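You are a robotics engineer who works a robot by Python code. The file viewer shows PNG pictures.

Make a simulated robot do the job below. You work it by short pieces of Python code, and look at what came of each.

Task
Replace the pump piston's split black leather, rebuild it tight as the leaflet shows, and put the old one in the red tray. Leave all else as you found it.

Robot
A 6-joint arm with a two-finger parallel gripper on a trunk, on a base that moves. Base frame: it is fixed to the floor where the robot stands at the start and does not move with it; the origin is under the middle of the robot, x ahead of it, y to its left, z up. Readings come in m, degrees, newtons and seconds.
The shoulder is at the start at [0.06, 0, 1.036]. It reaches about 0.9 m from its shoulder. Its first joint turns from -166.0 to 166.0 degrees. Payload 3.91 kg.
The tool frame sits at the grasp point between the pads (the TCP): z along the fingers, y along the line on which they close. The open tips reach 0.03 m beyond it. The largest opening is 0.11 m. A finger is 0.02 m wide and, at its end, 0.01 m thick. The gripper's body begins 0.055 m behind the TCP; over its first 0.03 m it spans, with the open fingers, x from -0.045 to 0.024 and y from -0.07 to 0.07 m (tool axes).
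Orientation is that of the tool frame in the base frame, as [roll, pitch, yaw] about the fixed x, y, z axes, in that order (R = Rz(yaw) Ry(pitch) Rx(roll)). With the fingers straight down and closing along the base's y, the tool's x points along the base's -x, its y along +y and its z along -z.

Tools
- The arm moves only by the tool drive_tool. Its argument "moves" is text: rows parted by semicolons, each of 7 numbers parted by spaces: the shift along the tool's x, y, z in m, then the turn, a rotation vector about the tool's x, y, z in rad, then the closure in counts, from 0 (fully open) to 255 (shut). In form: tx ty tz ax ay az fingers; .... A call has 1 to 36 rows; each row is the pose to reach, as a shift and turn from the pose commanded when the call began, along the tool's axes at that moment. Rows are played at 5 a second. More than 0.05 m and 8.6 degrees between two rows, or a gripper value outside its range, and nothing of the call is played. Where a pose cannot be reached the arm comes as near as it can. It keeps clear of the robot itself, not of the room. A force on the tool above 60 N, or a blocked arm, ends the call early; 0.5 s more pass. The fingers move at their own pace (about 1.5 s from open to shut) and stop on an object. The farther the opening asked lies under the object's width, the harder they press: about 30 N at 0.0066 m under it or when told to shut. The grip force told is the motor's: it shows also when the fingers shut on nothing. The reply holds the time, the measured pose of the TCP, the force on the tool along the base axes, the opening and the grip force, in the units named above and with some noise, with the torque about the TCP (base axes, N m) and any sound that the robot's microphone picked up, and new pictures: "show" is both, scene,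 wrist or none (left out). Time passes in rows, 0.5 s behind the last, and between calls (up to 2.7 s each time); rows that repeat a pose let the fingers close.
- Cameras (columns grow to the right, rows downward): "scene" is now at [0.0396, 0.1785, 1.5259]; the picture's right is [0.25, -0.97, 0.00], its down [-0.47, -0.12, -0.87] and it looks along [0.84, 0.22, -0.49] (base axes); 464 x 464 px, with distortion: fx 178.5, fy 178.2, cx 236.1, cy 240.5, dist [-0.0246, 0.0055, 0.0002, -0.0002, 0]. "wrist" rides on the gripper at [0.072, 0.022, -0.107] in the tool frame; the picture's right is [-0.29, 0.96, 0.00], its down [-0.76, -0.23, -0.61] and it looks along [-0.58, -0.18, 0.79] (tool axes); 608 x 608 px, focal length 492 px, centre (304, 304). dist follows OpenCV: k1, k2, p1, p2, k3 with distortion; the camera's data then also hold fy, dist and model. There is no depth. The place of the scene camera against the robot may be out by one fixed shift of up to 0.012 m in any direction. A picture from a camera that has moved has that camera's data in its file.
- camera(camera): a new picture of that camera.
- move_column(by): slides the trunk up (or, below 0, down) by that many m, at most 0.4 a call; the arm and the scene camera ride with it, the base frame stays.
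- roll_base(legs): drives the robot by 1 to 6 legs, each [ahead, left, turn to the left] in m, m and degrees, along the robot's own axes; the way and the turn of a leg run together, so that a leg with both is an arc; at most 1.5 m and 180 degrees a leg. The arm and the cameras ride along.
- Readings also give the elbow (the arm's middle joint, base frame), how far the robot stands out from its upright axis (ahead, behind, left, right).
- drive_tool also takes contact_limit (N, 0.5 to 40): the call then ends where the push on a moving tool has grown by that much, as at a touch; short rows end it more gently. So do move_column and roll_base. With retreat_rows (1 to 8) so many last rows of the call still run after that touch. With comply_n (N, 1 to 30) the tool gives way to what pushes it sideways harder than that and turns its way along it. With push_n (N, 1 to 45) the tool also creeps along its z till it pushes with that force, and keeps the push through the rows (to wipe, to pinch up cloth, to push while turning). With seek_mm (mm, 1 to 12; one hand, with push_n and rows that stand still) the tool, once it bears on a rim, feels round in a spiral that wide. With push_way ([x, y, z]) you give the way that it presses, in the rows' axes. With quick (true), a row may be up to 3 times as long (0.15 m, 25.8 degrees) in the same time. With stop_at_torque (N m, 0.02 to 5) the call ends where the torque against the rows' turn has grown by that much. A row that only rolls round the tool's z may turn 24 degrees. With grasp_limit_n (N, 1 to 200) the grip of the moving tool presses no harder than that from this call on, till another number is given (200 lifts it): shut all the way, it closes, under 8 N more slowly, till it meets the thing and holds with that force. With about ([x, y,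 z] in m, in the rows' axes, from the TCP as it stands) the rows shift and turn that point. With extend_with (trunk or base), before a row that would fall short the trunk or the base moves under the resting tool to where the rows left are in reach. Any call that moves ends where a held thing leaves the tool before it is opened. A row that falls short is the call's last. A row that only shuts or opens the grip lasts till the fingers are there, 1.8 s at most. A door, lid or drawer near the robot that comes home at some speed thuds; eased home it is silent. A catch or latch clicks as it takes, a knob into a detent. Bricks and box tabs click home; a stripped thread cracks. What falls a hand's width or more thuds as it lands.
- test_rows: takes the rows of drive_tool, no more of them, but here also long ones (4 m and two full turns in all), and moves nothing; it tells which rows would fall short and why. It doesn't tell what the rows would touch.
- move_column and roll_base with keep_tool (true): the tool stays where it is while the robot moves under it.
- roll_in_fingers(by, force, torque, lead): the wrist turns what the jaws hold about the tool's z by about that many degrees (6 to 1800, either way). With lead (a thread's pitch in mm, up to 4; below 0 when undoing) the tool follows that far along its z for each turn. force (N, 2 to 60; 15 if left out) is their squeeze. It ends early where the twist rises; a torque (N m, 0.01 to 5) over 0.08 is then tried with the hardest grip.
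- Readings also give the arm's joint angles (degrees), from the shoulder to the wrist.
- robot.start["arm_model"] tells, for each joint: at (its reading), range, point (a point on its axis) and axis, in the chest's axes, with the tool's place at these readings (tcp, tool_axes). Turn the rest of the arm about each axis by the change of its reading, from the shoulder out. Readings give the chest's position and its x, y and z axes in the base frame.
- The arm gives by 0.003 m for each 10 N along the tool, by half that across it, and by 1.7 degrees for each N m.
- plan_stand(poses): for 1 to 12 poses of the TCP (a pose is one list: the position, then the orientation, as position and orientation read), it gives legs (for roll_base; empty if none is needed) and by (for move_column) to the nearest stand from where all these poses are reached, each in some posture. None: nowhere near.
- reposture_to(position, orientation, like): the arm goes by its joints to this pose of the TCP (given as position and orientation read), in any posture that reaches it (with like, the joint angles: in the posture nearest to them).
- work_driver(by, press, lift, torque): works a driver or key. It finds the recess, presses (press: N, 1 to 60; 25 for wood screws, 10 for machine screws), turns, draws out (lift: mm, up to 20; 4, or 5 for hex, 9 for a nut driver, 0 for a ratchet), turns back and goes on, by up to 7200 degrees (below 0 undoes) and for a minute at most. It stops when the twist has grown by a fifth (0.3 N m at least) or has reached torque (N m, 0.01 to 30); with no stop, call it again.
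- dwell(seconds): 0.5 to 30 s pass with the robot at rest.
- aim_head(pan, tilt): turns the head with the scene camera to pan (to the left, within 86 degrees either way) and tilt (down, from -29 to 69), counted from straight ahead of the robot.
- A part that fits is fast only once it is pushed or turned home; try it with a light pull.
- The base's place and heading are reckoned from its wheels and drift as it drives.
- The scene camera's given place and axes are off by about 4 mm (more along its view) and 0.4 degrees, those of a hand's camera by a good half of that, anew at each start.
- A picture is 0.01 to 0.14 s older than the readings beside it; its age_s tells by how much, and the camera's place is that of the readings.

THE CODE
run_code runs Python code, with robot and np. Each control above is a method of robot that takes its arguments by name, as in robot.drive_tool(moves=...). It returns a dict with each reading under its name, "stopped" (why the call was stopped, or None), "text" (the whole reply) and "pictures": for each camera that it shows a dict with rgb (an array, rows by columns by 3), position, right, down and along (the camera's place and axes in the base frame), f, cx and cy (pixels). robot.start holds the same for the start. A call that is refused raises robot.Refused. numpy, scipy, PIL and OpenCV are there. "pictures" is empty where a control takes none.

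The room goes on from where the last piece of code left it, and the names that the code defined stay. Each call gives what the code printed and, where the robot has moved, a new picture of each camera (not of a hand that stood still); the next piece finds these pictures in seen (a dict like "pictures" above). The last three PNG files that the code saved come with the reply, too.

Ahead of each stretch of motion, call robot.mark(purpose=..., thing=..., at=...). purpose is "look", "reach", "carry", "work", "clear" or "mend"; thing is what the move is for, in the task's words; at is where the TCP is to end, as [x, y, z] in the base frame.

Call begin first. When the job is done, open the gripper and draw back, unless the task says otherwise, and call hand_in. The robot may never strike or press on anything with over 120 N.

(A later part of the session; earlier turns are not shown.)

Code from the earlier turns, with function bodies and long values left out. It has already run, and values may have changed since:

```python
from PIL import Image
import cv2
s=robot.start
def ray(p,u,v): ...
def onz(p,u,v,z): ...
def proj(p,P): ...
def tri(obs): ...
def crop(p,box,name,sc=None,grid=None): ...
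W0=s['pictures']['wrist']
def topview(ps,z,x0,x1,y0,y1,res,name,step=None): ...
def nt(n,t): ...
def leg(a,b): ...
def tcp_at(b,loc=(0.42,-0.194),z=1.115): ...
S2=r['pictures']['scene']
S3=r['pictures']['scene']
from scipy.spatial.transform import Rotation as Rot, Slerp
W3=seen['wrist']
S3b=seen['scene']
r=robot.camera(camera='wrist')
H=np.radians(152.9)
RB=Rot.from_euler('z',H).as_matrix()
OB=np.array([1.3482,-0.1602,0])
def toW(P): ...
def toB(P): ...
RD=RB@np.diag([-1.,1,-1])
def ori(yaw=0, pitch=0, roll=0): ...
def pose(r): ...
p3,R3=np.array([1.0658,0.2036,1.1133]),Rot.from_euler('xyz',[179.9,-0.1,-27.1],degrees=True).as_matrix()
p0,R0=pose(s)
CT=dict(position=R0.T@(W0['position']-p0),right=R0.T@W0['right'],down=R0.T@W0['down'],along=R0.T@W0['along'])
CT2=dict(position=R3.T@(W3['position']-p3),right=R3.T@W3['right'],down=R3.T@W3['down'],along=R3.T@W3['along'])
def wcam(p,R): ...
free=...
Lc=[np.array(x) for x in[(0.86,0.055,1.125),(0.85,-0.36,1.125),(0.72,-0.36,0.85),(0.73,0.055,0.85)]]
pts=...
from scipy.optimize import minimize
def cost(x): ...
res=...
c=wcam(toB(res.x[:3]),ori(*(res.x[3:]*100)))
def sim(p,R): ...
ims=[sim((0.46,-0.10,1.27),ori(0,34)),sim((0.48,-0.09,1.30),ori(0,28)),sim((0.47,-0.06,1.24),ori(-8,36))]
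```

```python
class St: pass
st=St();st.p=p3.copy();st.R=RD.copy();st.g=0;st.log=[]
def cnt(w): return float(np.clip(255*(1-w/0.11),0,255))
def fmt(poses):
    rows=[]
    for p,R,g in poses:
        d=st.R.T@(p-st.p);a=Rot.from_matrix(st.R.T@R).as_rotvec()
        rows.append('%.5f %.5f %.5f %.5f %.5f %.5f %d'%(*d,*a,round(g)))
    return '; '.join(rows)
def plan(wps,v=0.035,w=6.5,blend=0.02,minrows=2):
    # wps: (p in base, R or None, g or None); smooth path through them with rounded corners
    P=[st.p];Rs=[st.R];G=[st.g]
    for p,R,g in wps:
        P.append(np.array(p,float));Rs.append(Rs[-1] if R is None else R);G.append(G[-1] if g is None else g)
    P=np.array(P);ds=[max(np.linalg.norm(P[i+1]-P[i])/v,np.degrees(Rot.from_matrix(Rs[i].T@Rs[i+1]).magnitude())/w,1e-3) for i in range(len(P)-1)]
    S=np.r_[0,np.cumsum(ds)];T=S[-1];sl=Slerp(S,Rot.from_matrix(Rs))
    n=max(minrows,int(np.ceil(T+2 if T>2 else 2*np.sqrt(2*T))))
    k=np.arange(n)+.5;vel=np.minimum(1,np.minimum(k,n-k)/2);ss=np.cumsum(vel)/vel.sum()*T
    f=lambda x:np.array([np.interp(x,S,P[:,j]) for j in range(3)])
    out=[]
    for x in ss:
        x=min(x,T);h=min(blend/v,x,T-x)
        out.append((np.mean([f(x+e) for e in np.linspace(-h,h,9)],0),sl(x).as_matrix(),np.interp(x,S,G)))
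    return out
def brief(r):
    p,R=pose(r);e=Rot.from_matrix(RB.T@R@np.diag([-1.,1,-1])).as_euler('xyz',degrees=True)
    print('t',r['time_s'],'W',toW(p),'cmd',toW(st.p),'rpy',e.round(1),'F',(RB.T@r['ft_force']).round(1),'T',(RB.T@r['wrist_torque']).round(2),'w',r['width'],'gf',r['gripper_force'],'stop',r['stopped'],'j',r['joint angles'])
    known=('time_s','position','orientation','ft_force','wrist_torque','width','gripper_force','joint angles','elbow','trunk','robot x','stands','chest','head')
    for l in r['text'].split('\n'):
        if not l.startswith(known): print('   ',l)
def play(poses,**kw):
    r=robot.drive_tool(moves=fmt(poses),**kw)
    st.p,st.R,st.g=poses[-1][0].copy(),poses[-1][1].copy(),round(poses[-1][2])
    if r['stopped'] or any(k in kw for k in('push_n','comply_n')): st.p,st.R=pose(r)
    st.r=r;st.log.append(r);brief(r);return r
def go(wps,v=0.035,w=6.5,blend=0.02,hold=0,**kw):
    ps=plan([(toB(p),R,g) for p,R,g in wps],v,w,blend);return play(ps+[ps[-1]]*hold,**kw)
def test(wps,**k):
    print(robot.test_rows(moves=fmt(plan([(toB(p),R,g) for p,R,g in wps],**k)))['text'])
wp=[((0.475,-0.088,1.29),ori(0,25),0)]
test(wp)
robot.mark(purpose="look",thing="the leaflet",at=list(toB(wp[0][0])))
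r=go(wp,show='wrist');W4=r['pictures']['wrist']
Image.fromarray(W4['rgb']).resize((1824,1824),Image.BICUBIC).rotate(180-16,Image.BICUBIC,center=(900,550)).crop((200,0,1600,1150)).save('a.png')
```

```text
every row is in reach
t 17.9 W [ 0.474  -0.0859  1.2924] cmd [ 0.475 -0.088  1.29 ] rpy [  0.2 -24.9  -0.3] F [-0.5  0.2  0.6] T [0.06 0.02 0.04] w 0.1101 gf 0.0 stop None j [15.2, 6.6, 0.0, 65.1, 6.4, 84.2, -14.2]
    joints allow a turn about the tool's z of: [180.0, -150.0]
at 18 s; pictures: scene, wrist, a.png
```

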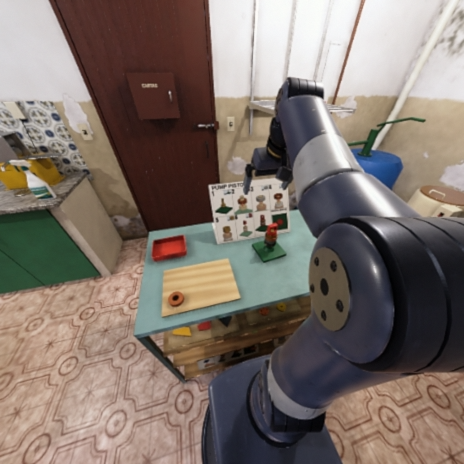

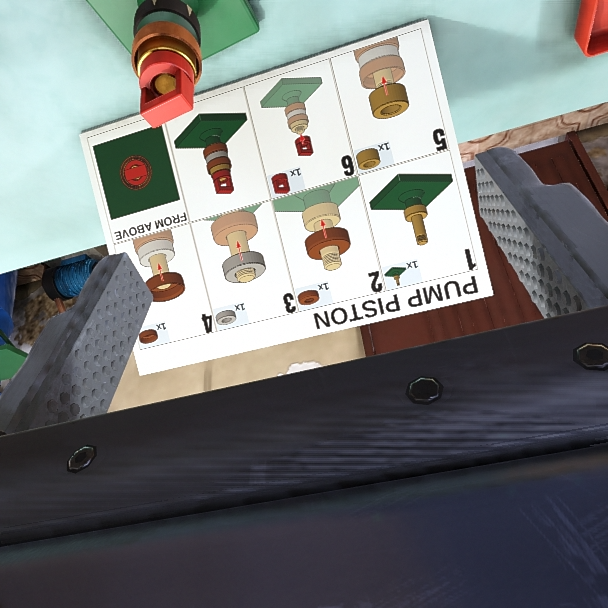

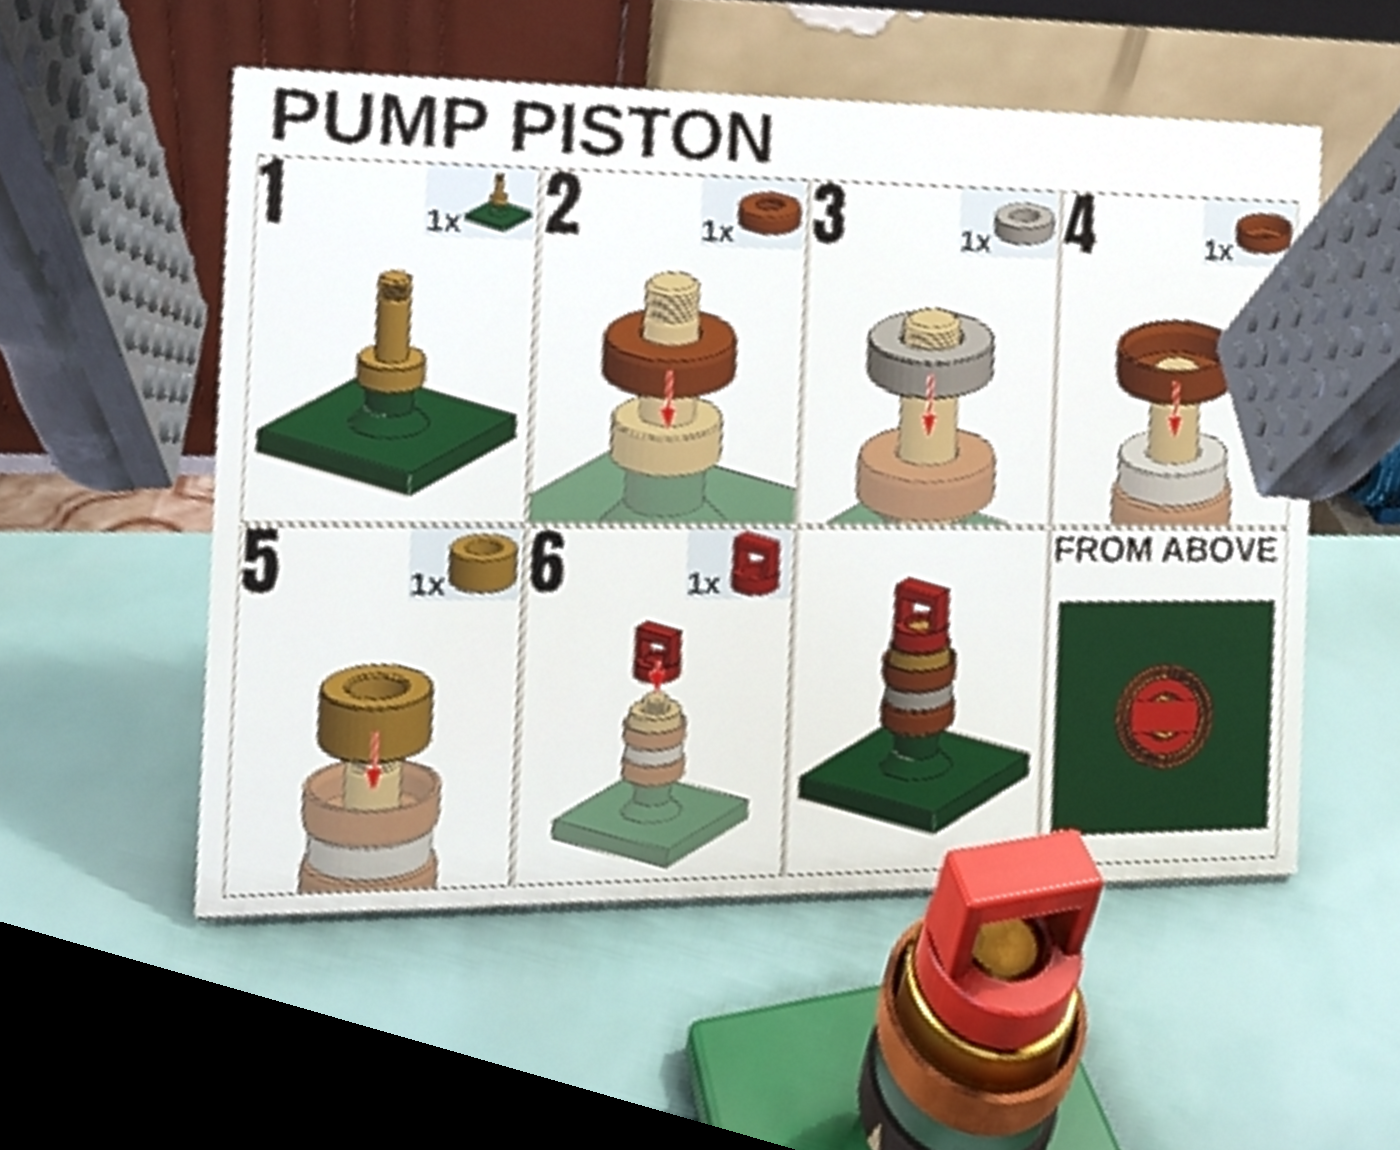

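```python
def snap(cam='wrist',n=4):
    ps=[robot.camera(camera=cam)['pictures'][cam] for i in range(n)]
    o=dict(ps[-1]);o['rgb']=np.mean([p['rgb'] for p in ps],0).round().astype(np.uint8)
    for k in('position','right','down','along'): o[k]=np.mean([p[k] for p in ps],0)
    o['sd']=np.std([p['position'] for p in ps],0)
    return o
W4=snap();print(W4['sd'],W4['position']);S4=snap('scene');print(S4['sd'],S4['position'],S3['position'],S3b['position'])
print(st.r['text'])
print(robot.camera(camera='wrist').keys())
crop(W4,(80,0,270,140),'a.png',7,10)
crop(W4,(120,160,420,360),'b.png',5)
```

```text
[0. 0. 0.] [1.0529 0.0643 1.359 ]
[0. 0. 0.] [ 1.2624 -0.2641  1.5041] [ 1.2626 -0.2609  1.5042] [ 1.2626 -0.2609  1.5042]
time_s: 17.9
position: [0.9654, 0.1322, 1.2924]
orientation: [179.8, 24.9, -27.4]
ft_force: [0.4, -0.4, 0.6]
wrist_torque: [-0.06, 0.01, 0.04]
width: 0.1101
gripper_force: 0.0
joint angles: [15.2, 6.6, 0.0, 65.1, 6.4, 84.2, -14.2]
elbow: [1.2852, -0.1282, 1.4012]
joints allow a turn about the tool's z of: [180.0, -150.0]
trunk travel left (down, up): [-0.476, 0.114]
robot x, y, heading: [1.3462, -0.1588, 152.6]
stands out: [0.497, 0.296, 0.296, 0.296]
chest position: [1.3486, -0.1637, 1.0349]
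chest axes: [[-0.8903, 0.4554, -0.0003], [-0.4554, -0.8903, -0.0003], [-0.0004, -0.0001, 1.0]]
head pan, tilt: [-15.0, 42.1]
dict_keys(['stopped', 'text', 'taken', 'pictures'])
at 18 s; pictures: a.png, b.png
```

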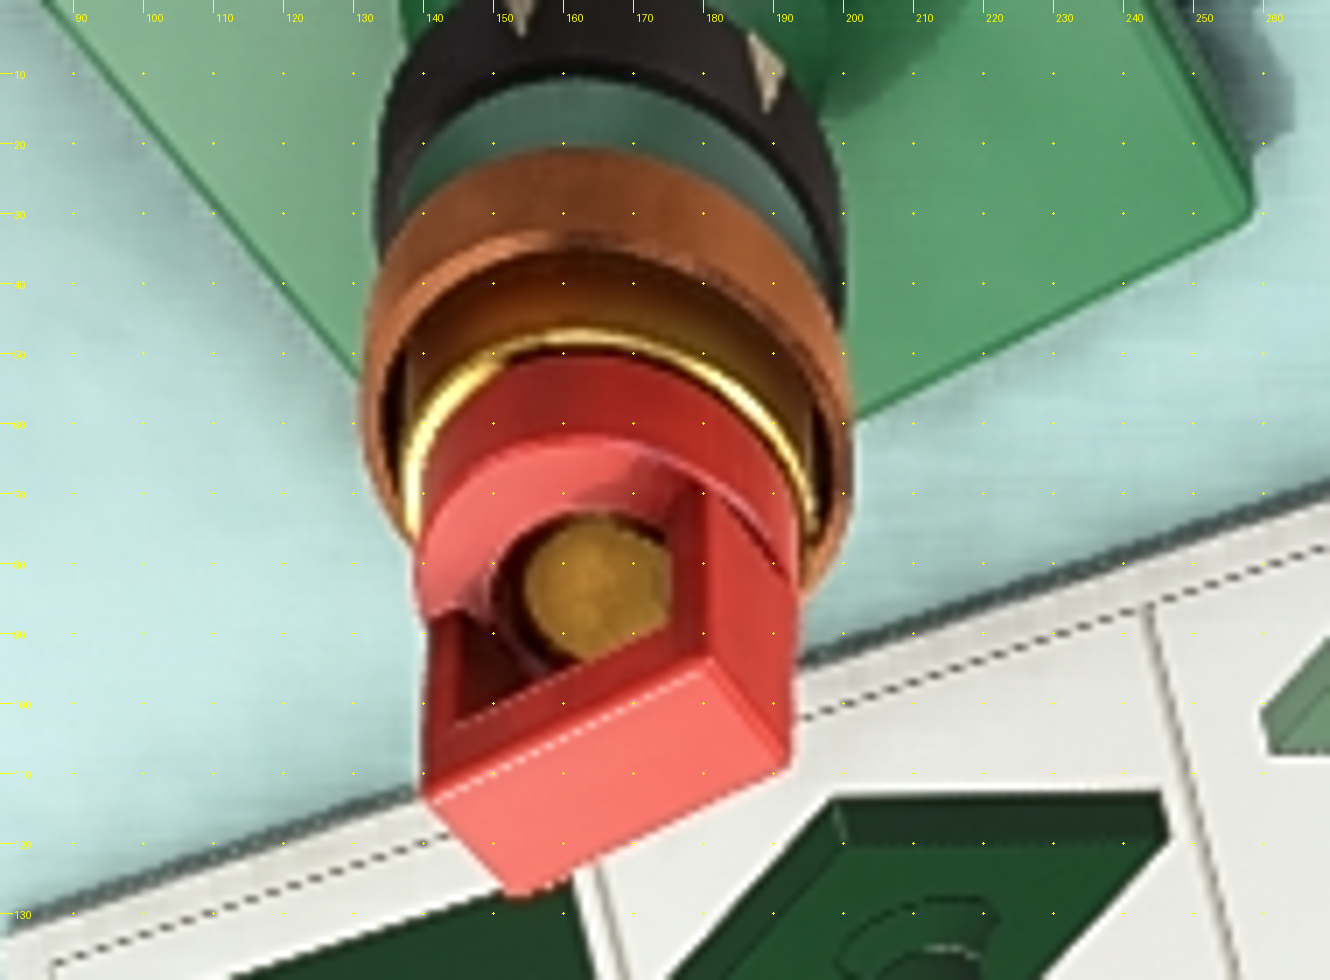

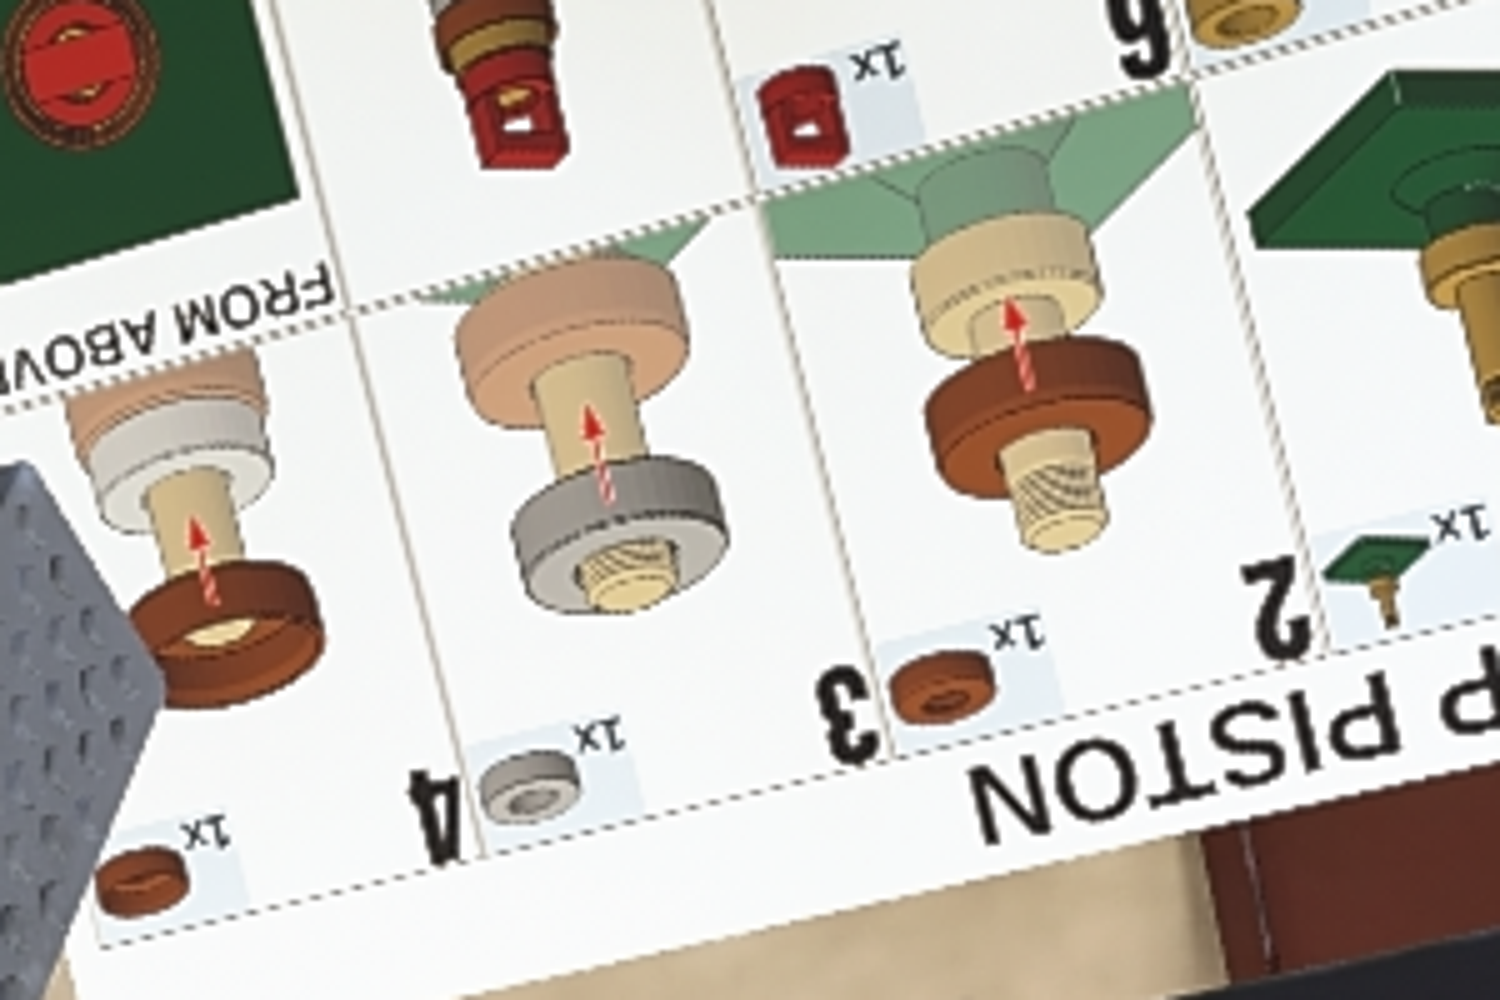

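```python
from scipy.optimize import least_squares
def px(pts,box,sc): return [(box[0]+x/sc-.5,box[1]+y/sc-.5) for x,y in pts]
a4=lambda p:px(p,(80,0),7);a3=lambda p:px(p,(230,170),4)
obs={'tanB':[(W4,a4([(383,262),(420,205),(490,160),(570,146),(660,162),(740,205),(800,268),(835,330)])),(W3,a3([(400,745),(430,690),(480,652),(545,638),(610,648),(660,678),(688,712)]))],
'tanTi':[(W4,a4([(385,400),(410,335),(470,278),(530,254),(590,248),(660,263),(740,312),(800,385),(830,460)])),(W3,a3([(435,755),(480,722),(550,707),(610,712),(645,725)]))],
'greyB':[(W4,a4([(400,195),(450,120),(510,85),(570,76),(650,92),(740,150),(800,235)])),(W3,a3([(403,700),(430,640),(480,600),(540,587),(600,600),(650,640),(672,685)]))],
'blackB':[(W4,a4([(390,85),(430,20),(835,170),(790,75)])),(W3,a3([(390,610),(420,560),(470,528),(530,517),(590,528),(645,560),(675,610)]))],
'redB':[(W4,a4([(425,455),(460,390),(520,355),(590,348),(680,375),(750,430),(790,500)]))],
'redT':[(W4,a4([(415,560),(440,500),(500,450),(570,433),(650,447),(720,487),(780,560)]))],
'rod':[(W4,a4([(524,580),(545,530),(595,513),(650,535),(545,640)]))]}
def circ_res(p,pts,c,z,rad):
    out=[]
    for u,v in pts:
        P=toW(onz(p,u,v,z));out.append((np.linalg.norm(P[:2]-c)-rad)*1000)
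    return out
def fitstack(obs,c0=(0.615,-0.195)):
    ks=list(obs)
    def f(x):
        o=[]
        for i,k in enumerate(ks):
            for p,pts in obs[k]: o+=circ_res(p,pts,x[:2],x[2+2*i],x[3+2*i])
        return o
    x0=list(c0)+[0.94,0.025]*len(ks);q=least_squares(f,x0,x_scale=0.01)
    print('axis',q.x[:2],'rms',np.sqrt(np.mean(q.fun**2)))
    for i,k in enumerate(ks): print(k,q.x[2+2*i:4+2*i])
    return q.x
x=fitstack(obs)
for z in (1.0,1.005,1.01,1.015,1.02):
    C=np.array([toW(onz(W4,u,v,z)) for u,v in a4([(425,797),(710,655),(795,762),(515,903)])]);d=C[1]-C[0]+C[2]-C[3]
    print(z,C.mean(0),np.linalg.norm(C[1]-C[0]),np.linalg.norm(C[2]-C[1]),np.degrees(np.arctan2(d[1],d[0])))
X,e=tri([(W4,*a4([(1255,213)])[0]),(W3,*a3([(869,626)])[0])]);print(toW(X),e)
```

```text
axis [ 0.6057 -0.2042] rms 3.2147164310215124
tanB [0.948  0.0272]
tanTi [0.9637 0.0249]
greyB [0.9316 0.0255]
blackB [0.9123 0.0287]
redB [0.9794 0.0214]
redT [0.9271 0.0386]
rod [0.9933 0.0099]
1.0 [ 0.6248 -0.2142  1.    ] 0.041503810194017506 0.017390630509328237 98.31261893985541
1.005 [ 0.6212 -0.2121  1.005 ] 0.040925762698279106 0.01714842117075823 98.31261893985567
1.01 [ 0.6176 -0.2101  1.01  ] 0.040347715202540685 0.016906211832188208 98.31261893985555
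1.015 [ 0.614 -0.208  1.015] 0.039769667706802285 0.01666400249361819 98.31261893985551
1.02 [ 0.6103 -0.2059  1.02  ] 0.03919162021106386 0.016421793155048277 98.3126189398554
[ 0.6619 -0.1325  0.8724] [0.0011, 0.0011]
at 18 s; pictures: none, as the robot has not moved
```

```python
del obs['redT'];x=fitstack(obs)
st.p,st.R=pose(st.r)
AX=x[:2].copy()
wp=[((*AX,1.125),ori(-12),0)]
test(wp+[((*AX,1.07),ori(-171.7),0)])
robot.mark(purpose="reach",thing="the piston's red cage",at=list(toB((*AX,1.025))))
r=go(wp);W5=snap()
```

```text
axis [ 0.6078 -0.2048] rms 0.8881414621290246
tanB [0.9458 0.0276]
tanTi [0.9615 0.0253]
greyB [0.9293 0.0259]
blackB [0.9101 0.0291]
redB [0.9766 0.0216]
rod [0.9909 0.0103]
every row is in reach
t 21.1 W [ 0.607  -0.2063  1.1246] cmd [ 0.6078 -0.2048  1.125 ] rpy [ -0.1   0.2 -11.8] F [-0.   0.4  0. ] T [ 0.01 -0.02 -0.05] w 0.1101 gf 0.1 stop None j [20.8, 47.9, 0.0, 32.2, -0.2, 99.9, -8.9]
    joints allow a turn about the tool's z of: [180.0, -160.0]
at 21 s; pictures: scene, wrist
```

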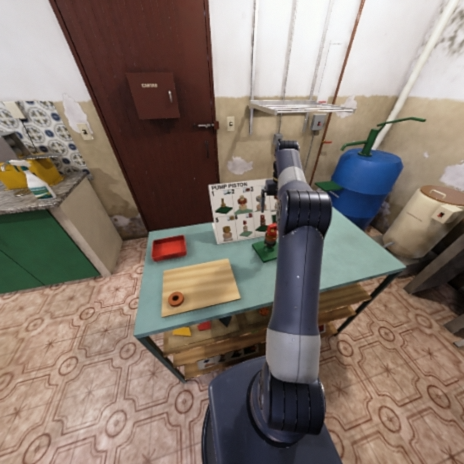

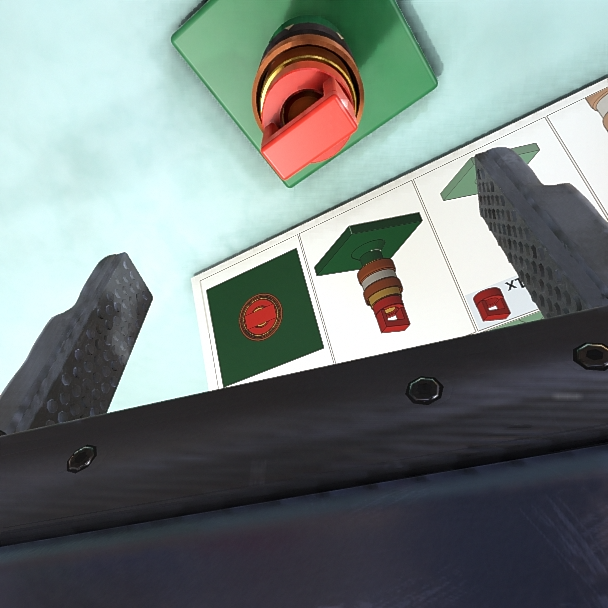

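```python
pairs=[(s,W0),(st.log[0],W4),(st.log[1],W5)]
def camM(p): 
    M=np.stack([p['right'],p['down'],p['along']],1);U,_,V=np.linalg.svd(M);return U@V
for r_,W in pairs:
    p,R=pose(r_);print(R.T@(W['position']-p),Rot.from_matrix(R.T@camM(W)).as_euler('ZXZ',degrees=True))
crop(W5,(230,0,390,200),'a.png',6,10)
```

```text
[ 0.0712  0.0219 -0.1071] [ -73.3883   37.3707 -179.6615]
[ 0.0708  0.0204 -0.1062] [-73.0878  37.3954 179.9221]
[ 0.0712  0.0222 -0.1064] [-73.0791  37.5553 179.9712]
at 21 s; pictures: a.png
```

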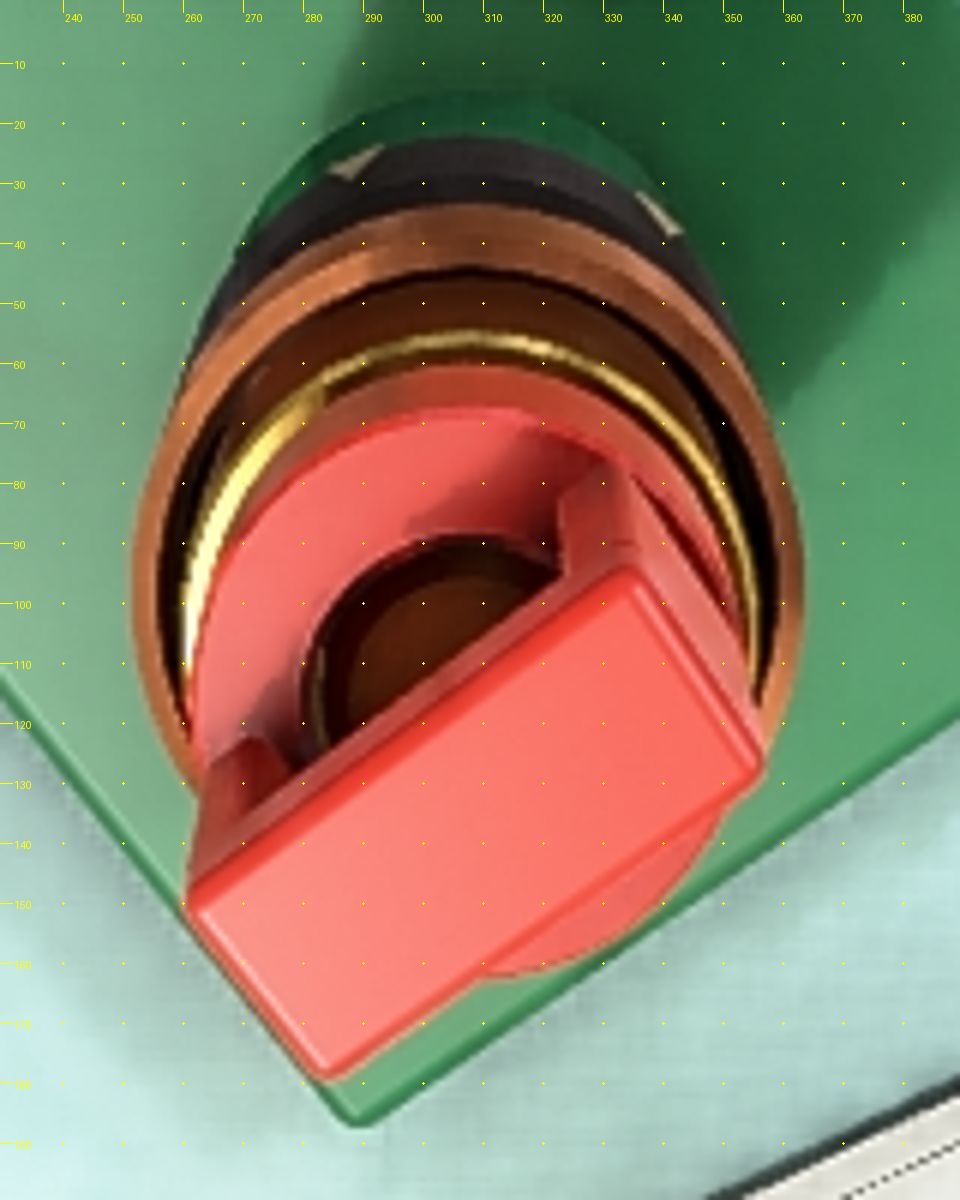

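```python
a5=lambda p:px(p,(230,0),6)
c5=a5([(183,905),(630,562),(768,766),(325,1086)]);c4=a4([(423,797),(710,653),(797,762),(515,905)])
C=[]
for q5,q4 in zip(c5,c4):
    X,e=tri([(W5,*q5),(W4,*q4)]);C.append(toW(X));print(toW(X),e)
C=np.array(C);print(C.mean(0))
for z in (1.02,1.025):
    C=np.array([toW(onz(W5,u,v,z)) for u,v in c5]);d=C[1]-C[0]+C[2]-C[3]
    print(z,C.mean(0),np.linalg.norm(C[1]-C[0]),np.linalg.norm(C[2]-C[1]),np.degrees(np.arctan2(d[1],d[0])))
obs['tanTi'].append((W5,a5([(157,590),(175,480),(230,380),(330,297),(470,266),(600,297),(700,385),(760,490),(778,600),(770,670),(165,680)])))
obs['redB'].append((W5,a5([(240,500),(330,405),(470,363),(600,397),(690,490),(735,600)])))
obs['tanB'].append((W5,a5([(230,315),(330,235),(470,203),(600,232),(700,312)])))
obs['redT']=[(W4,a4([(415,560),(440,500),(500,450),(570,433),(650,447),(720,487)])),(W5,a5([(193,700),(215,590),(280,480),(370,422),(470,405),(560,422),(500,978),(600,950),(690,875)]))]
def fitstack(obs,c0=(0.607,-0.205),skip=()):
    ks=list(obs);init=dict(tanB=(.946,.0276),tanTi=(.9615,.025),greyB=(.929,.026),blackB=(.91,.028),redB=(.977,.0216),rod=(.99,.01),redT=(.992,.0216))
    def f(x):
        o=[]
        for i,k in enumerate(ks):
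            for p,pts in obs[k]:
                if not any(p is q for q in skip): o+=circ_res(p,pts,x[:2],x[2+2*i],x[3+2*i])
        return o
    x0=list(c0)+[v for k in ks for v in init[k]];q=least_squares(f,x0,method='lm')
    print('axis',q.x[:2],'rms',np.sqrt(np.mean(q.fun**2)))
    for i,k in enumerate(ks): print(k,q.x[2+2*i:4+2*i])
    return q.x
x=fitstack(obs,skip=[W3])
cp=np.array([0.0716,0.0217,-0.1068]);cR=Rot.from_euler('ZXZ',[-73.15,37.42,180],degrees=True).as_matrix()
def tcpW(W):
    R=camM(W)@cR.T;return W['position']-R@cp,R
def rpy(R): return Rot.from_matrix(RB.T@R@np.diag([-1.,1,-1])).as_euler('xyz',degrees=True).round(2)
for W in (W3,W4,W5):
    p,R=tcpW(W);print(toW(p),rpy(R))
```

```text
[ 0.5977 -0.2218  1.0298] [0.0, 0.0]
[ 0.5927 -0.1843  1.0289] [0.0003, 0.0003]
[ 0.6089 -0.1821  1.0289] [0.0003, 0.0003]
[ 0.6132 -0.2194  1.0317] [0.0, 0.0]
[ 0.6031 -0.2019  1.0298]
1.02 [ 0.606  -0.2037  1.02  ] 0.03948299063574776 0.01707323330077394 98.15037063126847
1.025 [ 0.6045 -0.2029  1.025 ] 0.03854826074380307 0.016669037436645523 98.15037063126847
axis [ 0.6037 -0.2026] rms 0.29178325125591614
tanB [0.9558 0.028 ]
tanTi [0.9723 0.026 ]
greyB [0.9377 0.0253]
blackB [0.9192 0.0282]
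redB [0.9833 0.0214]
rod [0.9969 0.01  ]
redT [0.9989 0.0215]
[ 0.4157 -0.195   1.114 ] [0.01 0.14 0.03]
[ 0.4749 -0.0873  1.2921] [  0.16 -24.86  -0.3 ]
[ 0.6077 -0.2061  1.1244] [ -0.16   0.08 -11.85]
at 21 s; pictures: none, as the robot has not moved
```

```python
st.p,st.R=tcpW(W5)
AX=np.array([0.6037,-0.2026])
r=go([((*AX,1.07),ori(-171.8),cnt(0.075))],w=18,quick=True,show='wrist',hold=0);W6=snap();pairs.append((r,W6))
p,R=tcpW(W6);print(toW(p),rpy(R))
crop(W6,(210,40,400,290),'a.png',5,10)
```

```text
t 23.7 W [ 0.6044 -0.2012  1.0713] cmd [ 0.6037 -0.2026  1.07  ] rpy [   0.     0.2 -171.8] F [-0.  -0.6  0.7] T [-0.02 -0.01  0.01] w 0.0755 gf 0.0 stop None j [20.6, 46.7, 0.0, 43.4, 0.1, 89.7, 151.2]
    joints allow a turn about the tool's z of: [20.0, -320.0]
[ 0.6046 -0.2025  1.0716] [   0.05    0.23 -171.77]
at 24 s; pictures: scene, wrist, a.png
```

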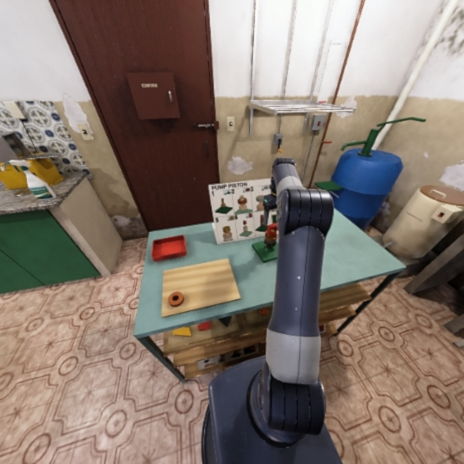

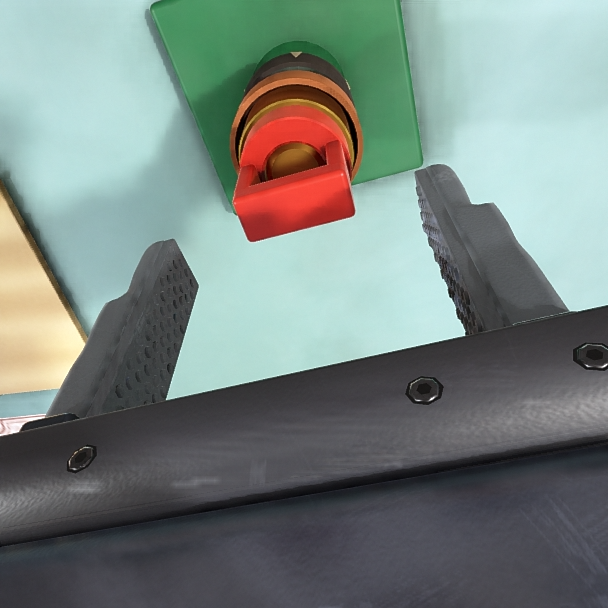

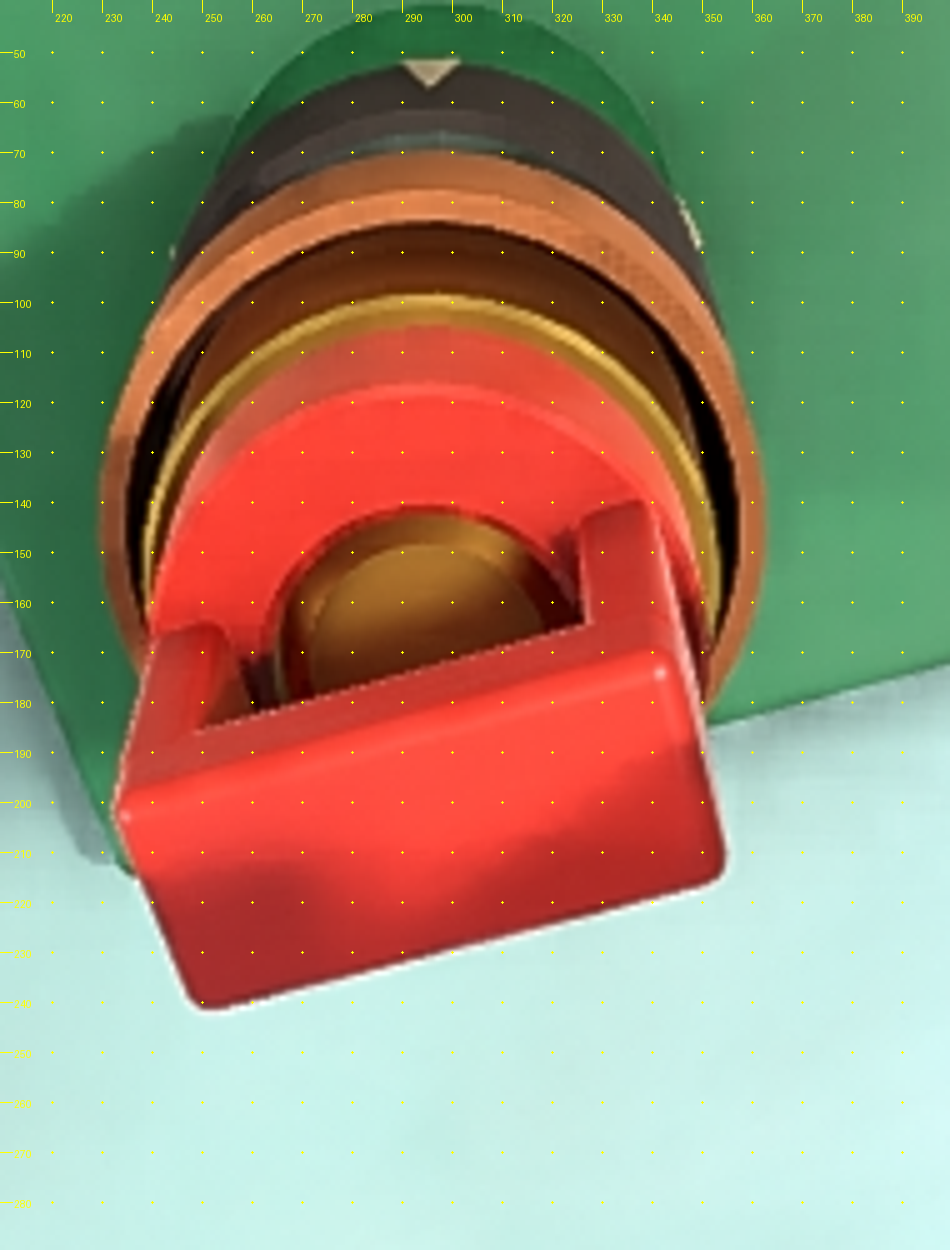

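```python
def tile(items,name,sc=8):
    ims=[Image.fromarray(p['rgb']).crop(b).resize(((b[2]-b[0])*sc,(b[3]-b[1])*sc),Image.BICUBIC) for p,b in items]
    Image.fromarray(np.hstack([np.array(i) for i in ims])).save(name)
tile([(W3,(100,240,170,320)),(W3,(455,145,525,225))],'a.png')
tile([(W6,(140,225,210,305)),(W6,(395,160,465,240))],'b.png')
```

```text
at 24 s; pictures: a.png, b.png
```

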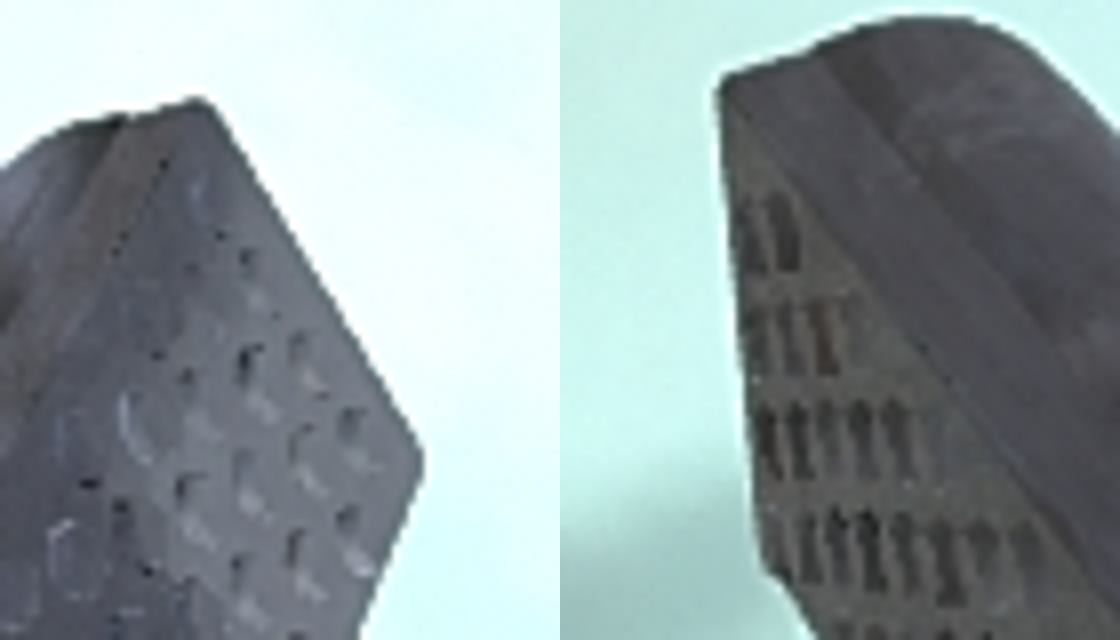

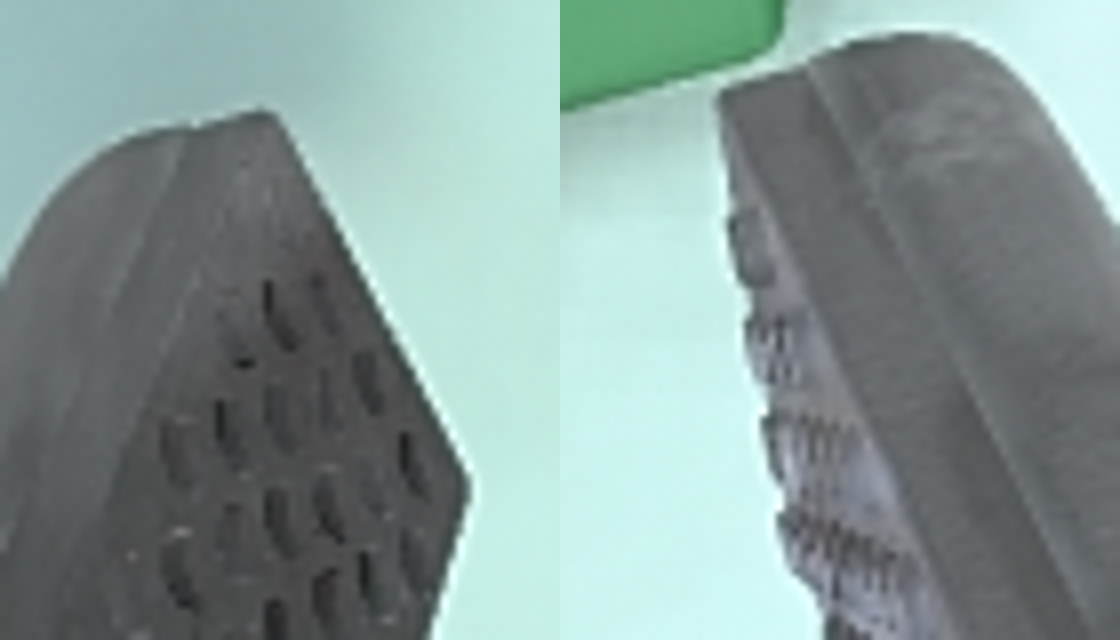

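```python
a6=lambda p:px(p,(210,40),5)
tips=[(px([(206,92)],(100,240),8)[0],1,-0.11/2),(px([(429,462)],(100,240),8)[0],-1,-0.11/2),(px([(714-560,78)],(455,145),8)[0],1,0.11/2),(px([(760-560,565)],(455,145),8)[0],-1,0.11/2),
(px([(272,104)],(140,225),8)[0],1,-0.0753/2),(px([(475,486)],(140,225),8)[0],-1,-0.0753/2),(px([(715-560,91)],(395,160),8)[0],1,0.0753/2)]
obs['tanTi'].append((W6,a6([(125,530),(140,425),(200,320),(300,245),(425,220),(560,248),(660,330),(722,440),(740,540),(732,620)])))
obs['tanB'].append((W6,a6([(220,235),(310,172),(430,150),(550,176),(630,232)])))
obs['redB'].append((W6,a6([(225,425),(310,350),(425,324),(540,352),(625,425)])))
obs['redT'].append((W6,a6([(215,480),(300,410),(425,382),(540,405),(610,450)])))
obs['greyB'].append((W6,a6([(330,152),(430,131),(520,147)])))
obs['blackB'].append((W6,a6([(225,165),(300,95),(390,63),(480,63),(570,95),(650,160)])))
obs['blackB'].append((W5,a5([(260,225),(320,175),(420,138),(520,139),(600,167)])))
obs['rod'].append((W6,a6([(310,650),(335,585),(420,543),(500,570),(538,620)])))
obs['rod'].append((W5,a5([(347,690),(370,620),(440,578),(520,588)])))
obs['hole']=[(W6,a6([(275,640),(305,560),(360,520),(425,508),(500,530),(550,575)])),(W5,a5([(300,690),(325,605),(390,550),(470,537),(540,553)]))]
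obs['tanTo']=[(W6,a6([(99,530),(108,620),(215,265),(310,207),(430,187),(550,212),(650,278),(766,540),(752,640)])),(W5,a5([(131,600),(145,700),(180,770),(804,590),(790,690)])),(W4,a4([(361,400),(370,480),(854,470),(840,540)]))]
obs['blackT']=[(W6,a6([(320,135),(430,109),(520,123)]))]
c6=a6([(732,876),(195,1016),(108,803),(675,642)])
init=dict(tanB=(.956,.028),tanTi=(.972,.025),greyB=(.938,.026),blackB=(.92,.028),redB=(.983,.0216),rod=(.997,.01),redT=(.999,.0216),hole=(.999,.013),tanTo=(.972,.028),blackT=(.938,.028))
def corr(W,m):
    p,R=tcpW(W);M=R@Rot.from_rotvec(m[3:]).as_matrix()@cR
    o=dict(W);o.update(position=p+R@(cp+m[:3]),right=M[:,0],down=M[:,1],along=M[:,2],cx=303.5,cy=303.5);return o
ks=list(obs)
def f(x):
    m=x[:6];c=x[6:8];zt_,L,Wd,ang,hw=x[8:13];o=list(m[:3]/0.002*0.3)+list(m[3:]/0.004*0.3)
    cam={id(W):corr(W,m) for W in(W3,W4,W5,W6)};wt={id(W3):0.15,id(W4):0.5,id(W5):1,id(W6):1}
    for i,k in enumerate(ks):
        for p,pts in obs[k]: o+=[e*wt[id(p)] for e in circ_res(cam[id(p)],pts,c,x[13+2*i],x[14+2*i])]
    e1=np.array([np.cos(ang),np.sin(ang)]);e2=np.array([-e1[1],e1[0]])
    for W,cs in((W4,c4),(W5,c5),(W6,c6)):
        for (a,b),uv in zip([(-1,-1),(-1,1),(1,1),(1,-1)],cs):
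            o+=list((toW(onz(cam[id(W)],*uv,zt_))[:2]-(c+a*e1*Wd/2+b*e2*L/2))*1000*wt[id(W)])
    M=Rot.from_rotvec(m[3:]).as_matrix()@cR;ct=dict(position=cp+m[:3],right=M[:,0],down=M[:,1],along=M[:,2],f=492.1,cx=303.5,cy=303.5)
    for uv,sx,y in tips: o+=list((onz(ct,*uv,x[-1])[:2]-[sx*hw,y+np.sign(y)*x[-2]])*1000)
    o+=[(x[-1]-0.03)*500,x[-2]*500]
    return np.array(o)
x0=[0]*6+[0.6037,-0.2026,1.029,0.038,0.017,0.14,0.009]+[v for k in ks for v in init[k]]+[0,0.03]
q=least_squares(f,x0,method='lm');x=q.x
print('mount',x[:3],np.degrees(x[3:6]),'axis',x[6:8],'cage',x[8:11],np.degrees(x[11]),'hw',x[12],x[-2:],'rms',np.sqrt(np.mean(q.fun**2)))
for i,k in enumerate(ks): print(k,x[13+2*i:15+2*i])
print(q.fun[-40:].round(2))
MM=x[:6].copy()
print('plate',toW(tri([(corr(W5,MM),438,82),(corr(W4,MM),*a4([(1255,213)])[0]),(corr(W6,MM),150,9)])[0]))
```

```text
mount [-0.0005  0.0013 -0.0003] [-0.2134  0.3476  0.0669] axis [ 0.6046 -0.2008] cage [1.0246 0.0391 0.017 ] 7.836598478139017 hw 0.009629817215422129 [-0.0001  0.0286] rms 0.2583704104136886
tanB [0.9507 0.0286]
tanTi [0.9675 0.0266]
greyB [0.9335 0.0266]
blackB [0.9129 0.0291]
redB [0.9789 0.0217]
rod [0.9922 0.0094]
redT [0.9948 0.0218]
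hole [0.9949 0.0128]
tanTo [0.9669 0.029 ]
blackT [0.9244 0.027 ]
[ 0.23  0.31  0.24  0.15 -0.02  0.13  0.35 -0.08  0.15  0.36  0.1  -0.18
 -0.18 -0.11 -0.08  0.09 -0.16 -0.21 -0.01  0.1   0.21  0.02  0.29 -0.34
  0.16  0.02  0.27 -0.03 -0.26 -0.41 -0.74 -0.46  0.13 -0.43  0.3  -0.36
 -0.2   0.04 -0.7  -0.03]
plate [ 0.6587 -0.1289  0.8736]
at 24 s; pictures: none, as the robot has not moved
```

```python
AX=np.array([0.6046,-0.2008]);Y0=-172.1
def look(name=None,box=None,sc=None):
    W=snap(n=3);p,R=tcpW(W);print('  cam-tcp',toW(p),rpy(R));Wc=corr(W,MM);Wc['tcp']=(p,R)
    if name: crop(Wc,box,name,sc,10)
    return Wc
p,R=tcpW(W6);st.p=(st.p+p*2)/3;st.R=Slerp([0,1],Rot.from_matrix([st.R,R]))(0.66).as_matrix()
r=go([((*AX,1.027),ori(Y0),cnt(0.052))],v=0.02);W7=look()
r=play([(st.p,st.R,cnt(0.030))]);W8=look('a.png',(180,120,440,400),4)
```

```text
t 24.9 W [ 0.604  -0.1992  1.0263] cmd [ 0.6046 -0.2008  1.027 ] rpy [  -0.1    0.1 -171.9] F [0.4 0.4 0.2] T [-0.01  0.02  0.  ] w 0.0537 gf 0.0 stop None j [20.4, 48.0, 0.0, 48.6, 0.0, 83.3, 151.5]
    joints allow a turn about the tool's z of: [20.0, -320.0]
  cam-tcp [ 0.6057 -0.2004  1.0269] [  -0.02   -0.02 -171.84]
t 25.7 W [ 0.6028 -0.2009  1.0259] cmd [ 0.6046 -0.2008  1.027 ] rpy [  -0.     0.  -171.9] F [-0.3 -1.6  0.3] T [-0.08 -0.09 -0.01] w 0.0399 gf 28.6 stop None j [20.4, 48.1, 0.0, 48.5, 0.0, 83.4, 151.5]
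    mean force: [0.01, 0.38, 0.12]
    joints allow a turn about the tool's z of: [20.0, -320.0]
  cam-tcp [ 0.6042 -0.2004  1.0269] [  -0.17   -0.13 -172.04]
at 26 s; pictures: scene, wrist, a.png
```

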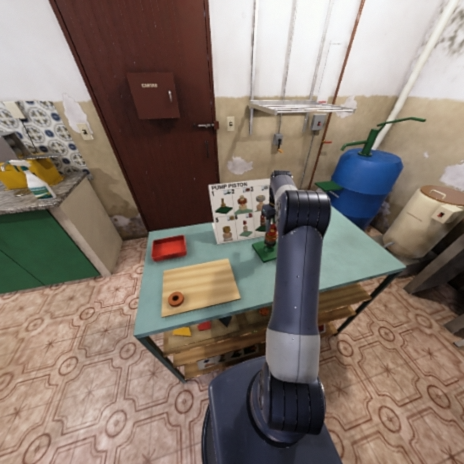

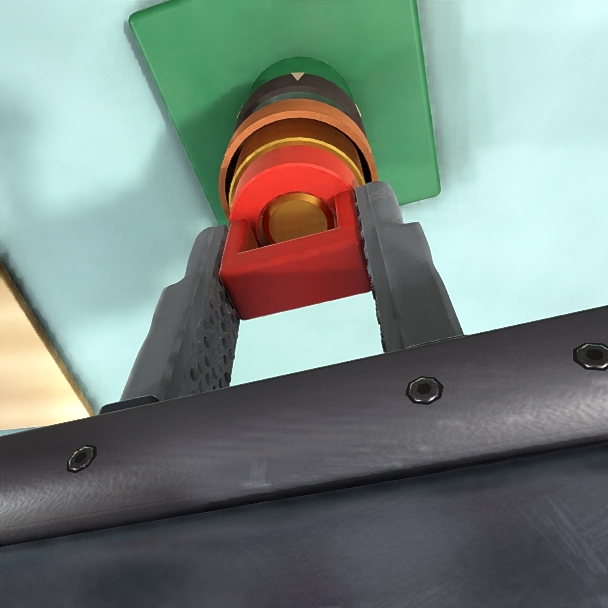

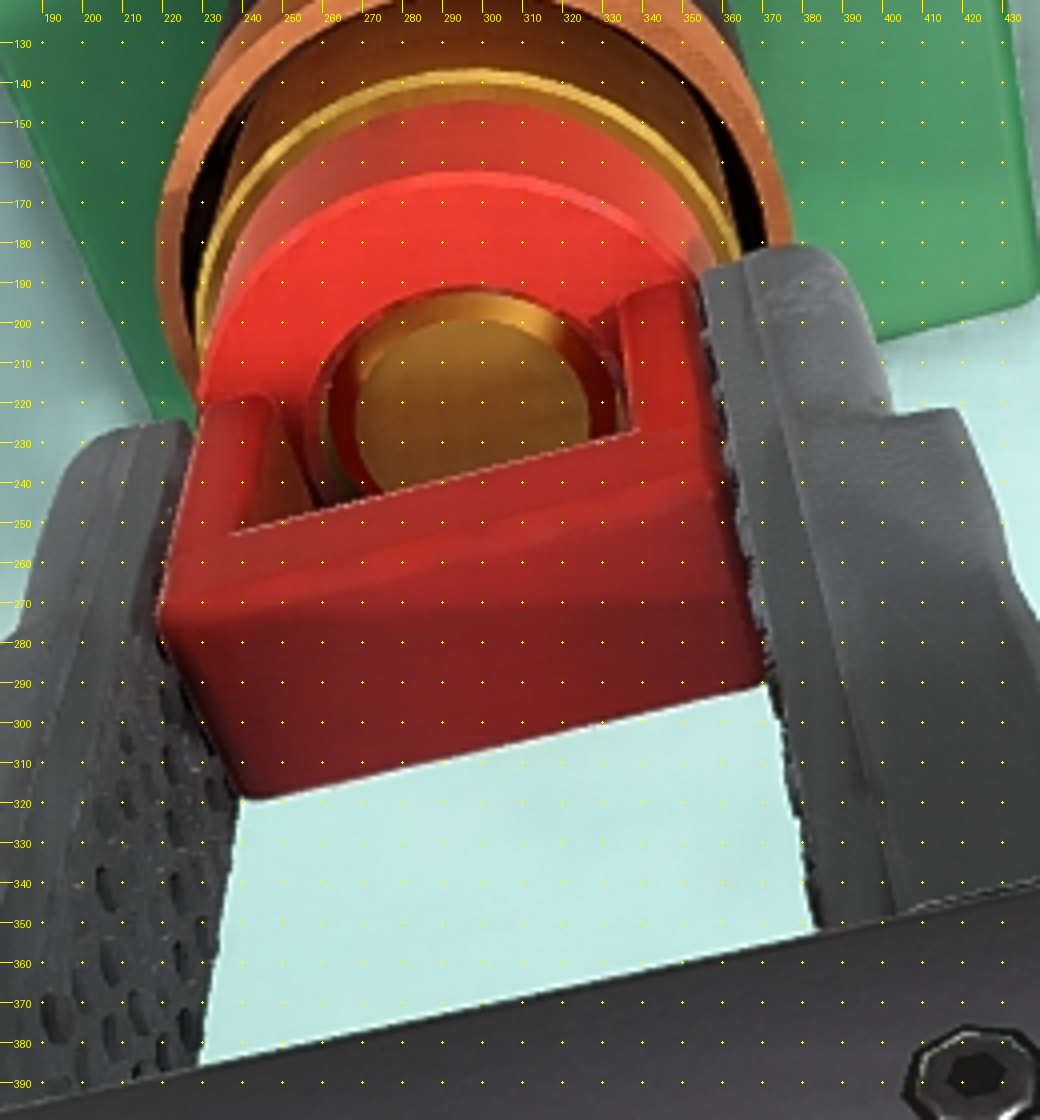

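```python
def twist(y0,y1,z0,z1,step=20,g=None,hold=0,c=None,**kw):
    n=int(np.ceil(abs(y1-y0)/step));c=AX if c is None else c
    ps=[(toB((*c,z0+(z1-z0)*i/n)),ori(y0+(y1-y0)*i/n),st.g if g is None else g) for i in range(1,n+1)]
    return play(ps+[ps[-1]]*hold,**kw)
robot.mark(purpose="work",thing="unscrew the piston's red cage",at=list(toB((*AX,1.042))))
r=twist(Y0,Y0+25,1.027,1.0272,step=5,stop_at_torque=1.0);W9=look()
def topW(W,z,c,half=0.1,res=0.00025):
    xs=np.arange(-half,half,res);V,U=np.meshgrid(c[1]-xs,c[0]-xs)
    P=np.stack([U,V,np.full_like(U,z)],-1)@RB.T+OB
    q=P-W['position'];a=q@W['along'];x=(q@W['right'])/a;y=(q@W['down'])/a
    k=W.get('dist',np.zeros(5));r2=x*x+y*y;g=1+k[0]*r2+k[1]*r2*r2
    return cv2.remap(W['rgb'],(W['f']*x*g+W['cx']).astype('f'),(W.get('fy',W['f'])*y*g+W['cy']).astype('f'),cv2.INTER_CUBIC)
Image.fromarray(np.hstack([topW(W8,0.873,AX,0.11,0.0004),topW(W9,0.873,AX,0.11,0.0004)])).save('a.png')
```

```text
t 27.1 W [ 0.6029 -0.201   1.026 ] cmd [ 0.6046 -0.2008  1.0272] rpy [   0.    -0.2 -147. ] F [ 1.  -1.6 -0.3] T [ 0.16  0.35 -0.02] w 0.0401 gf 27.8 stop None j [20.4, 48.1, 0.0, 48.5, -0.1, 83.5, 126.7]
    joints allow a turn about the tool's z of: [40.0, -290.0]
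  cam-tcp [ 0.6049 -0.2009  1.0268] [  -0.08   -0.23 -147.06]
at 27 s; pictures: scene, wrist, a.png
```

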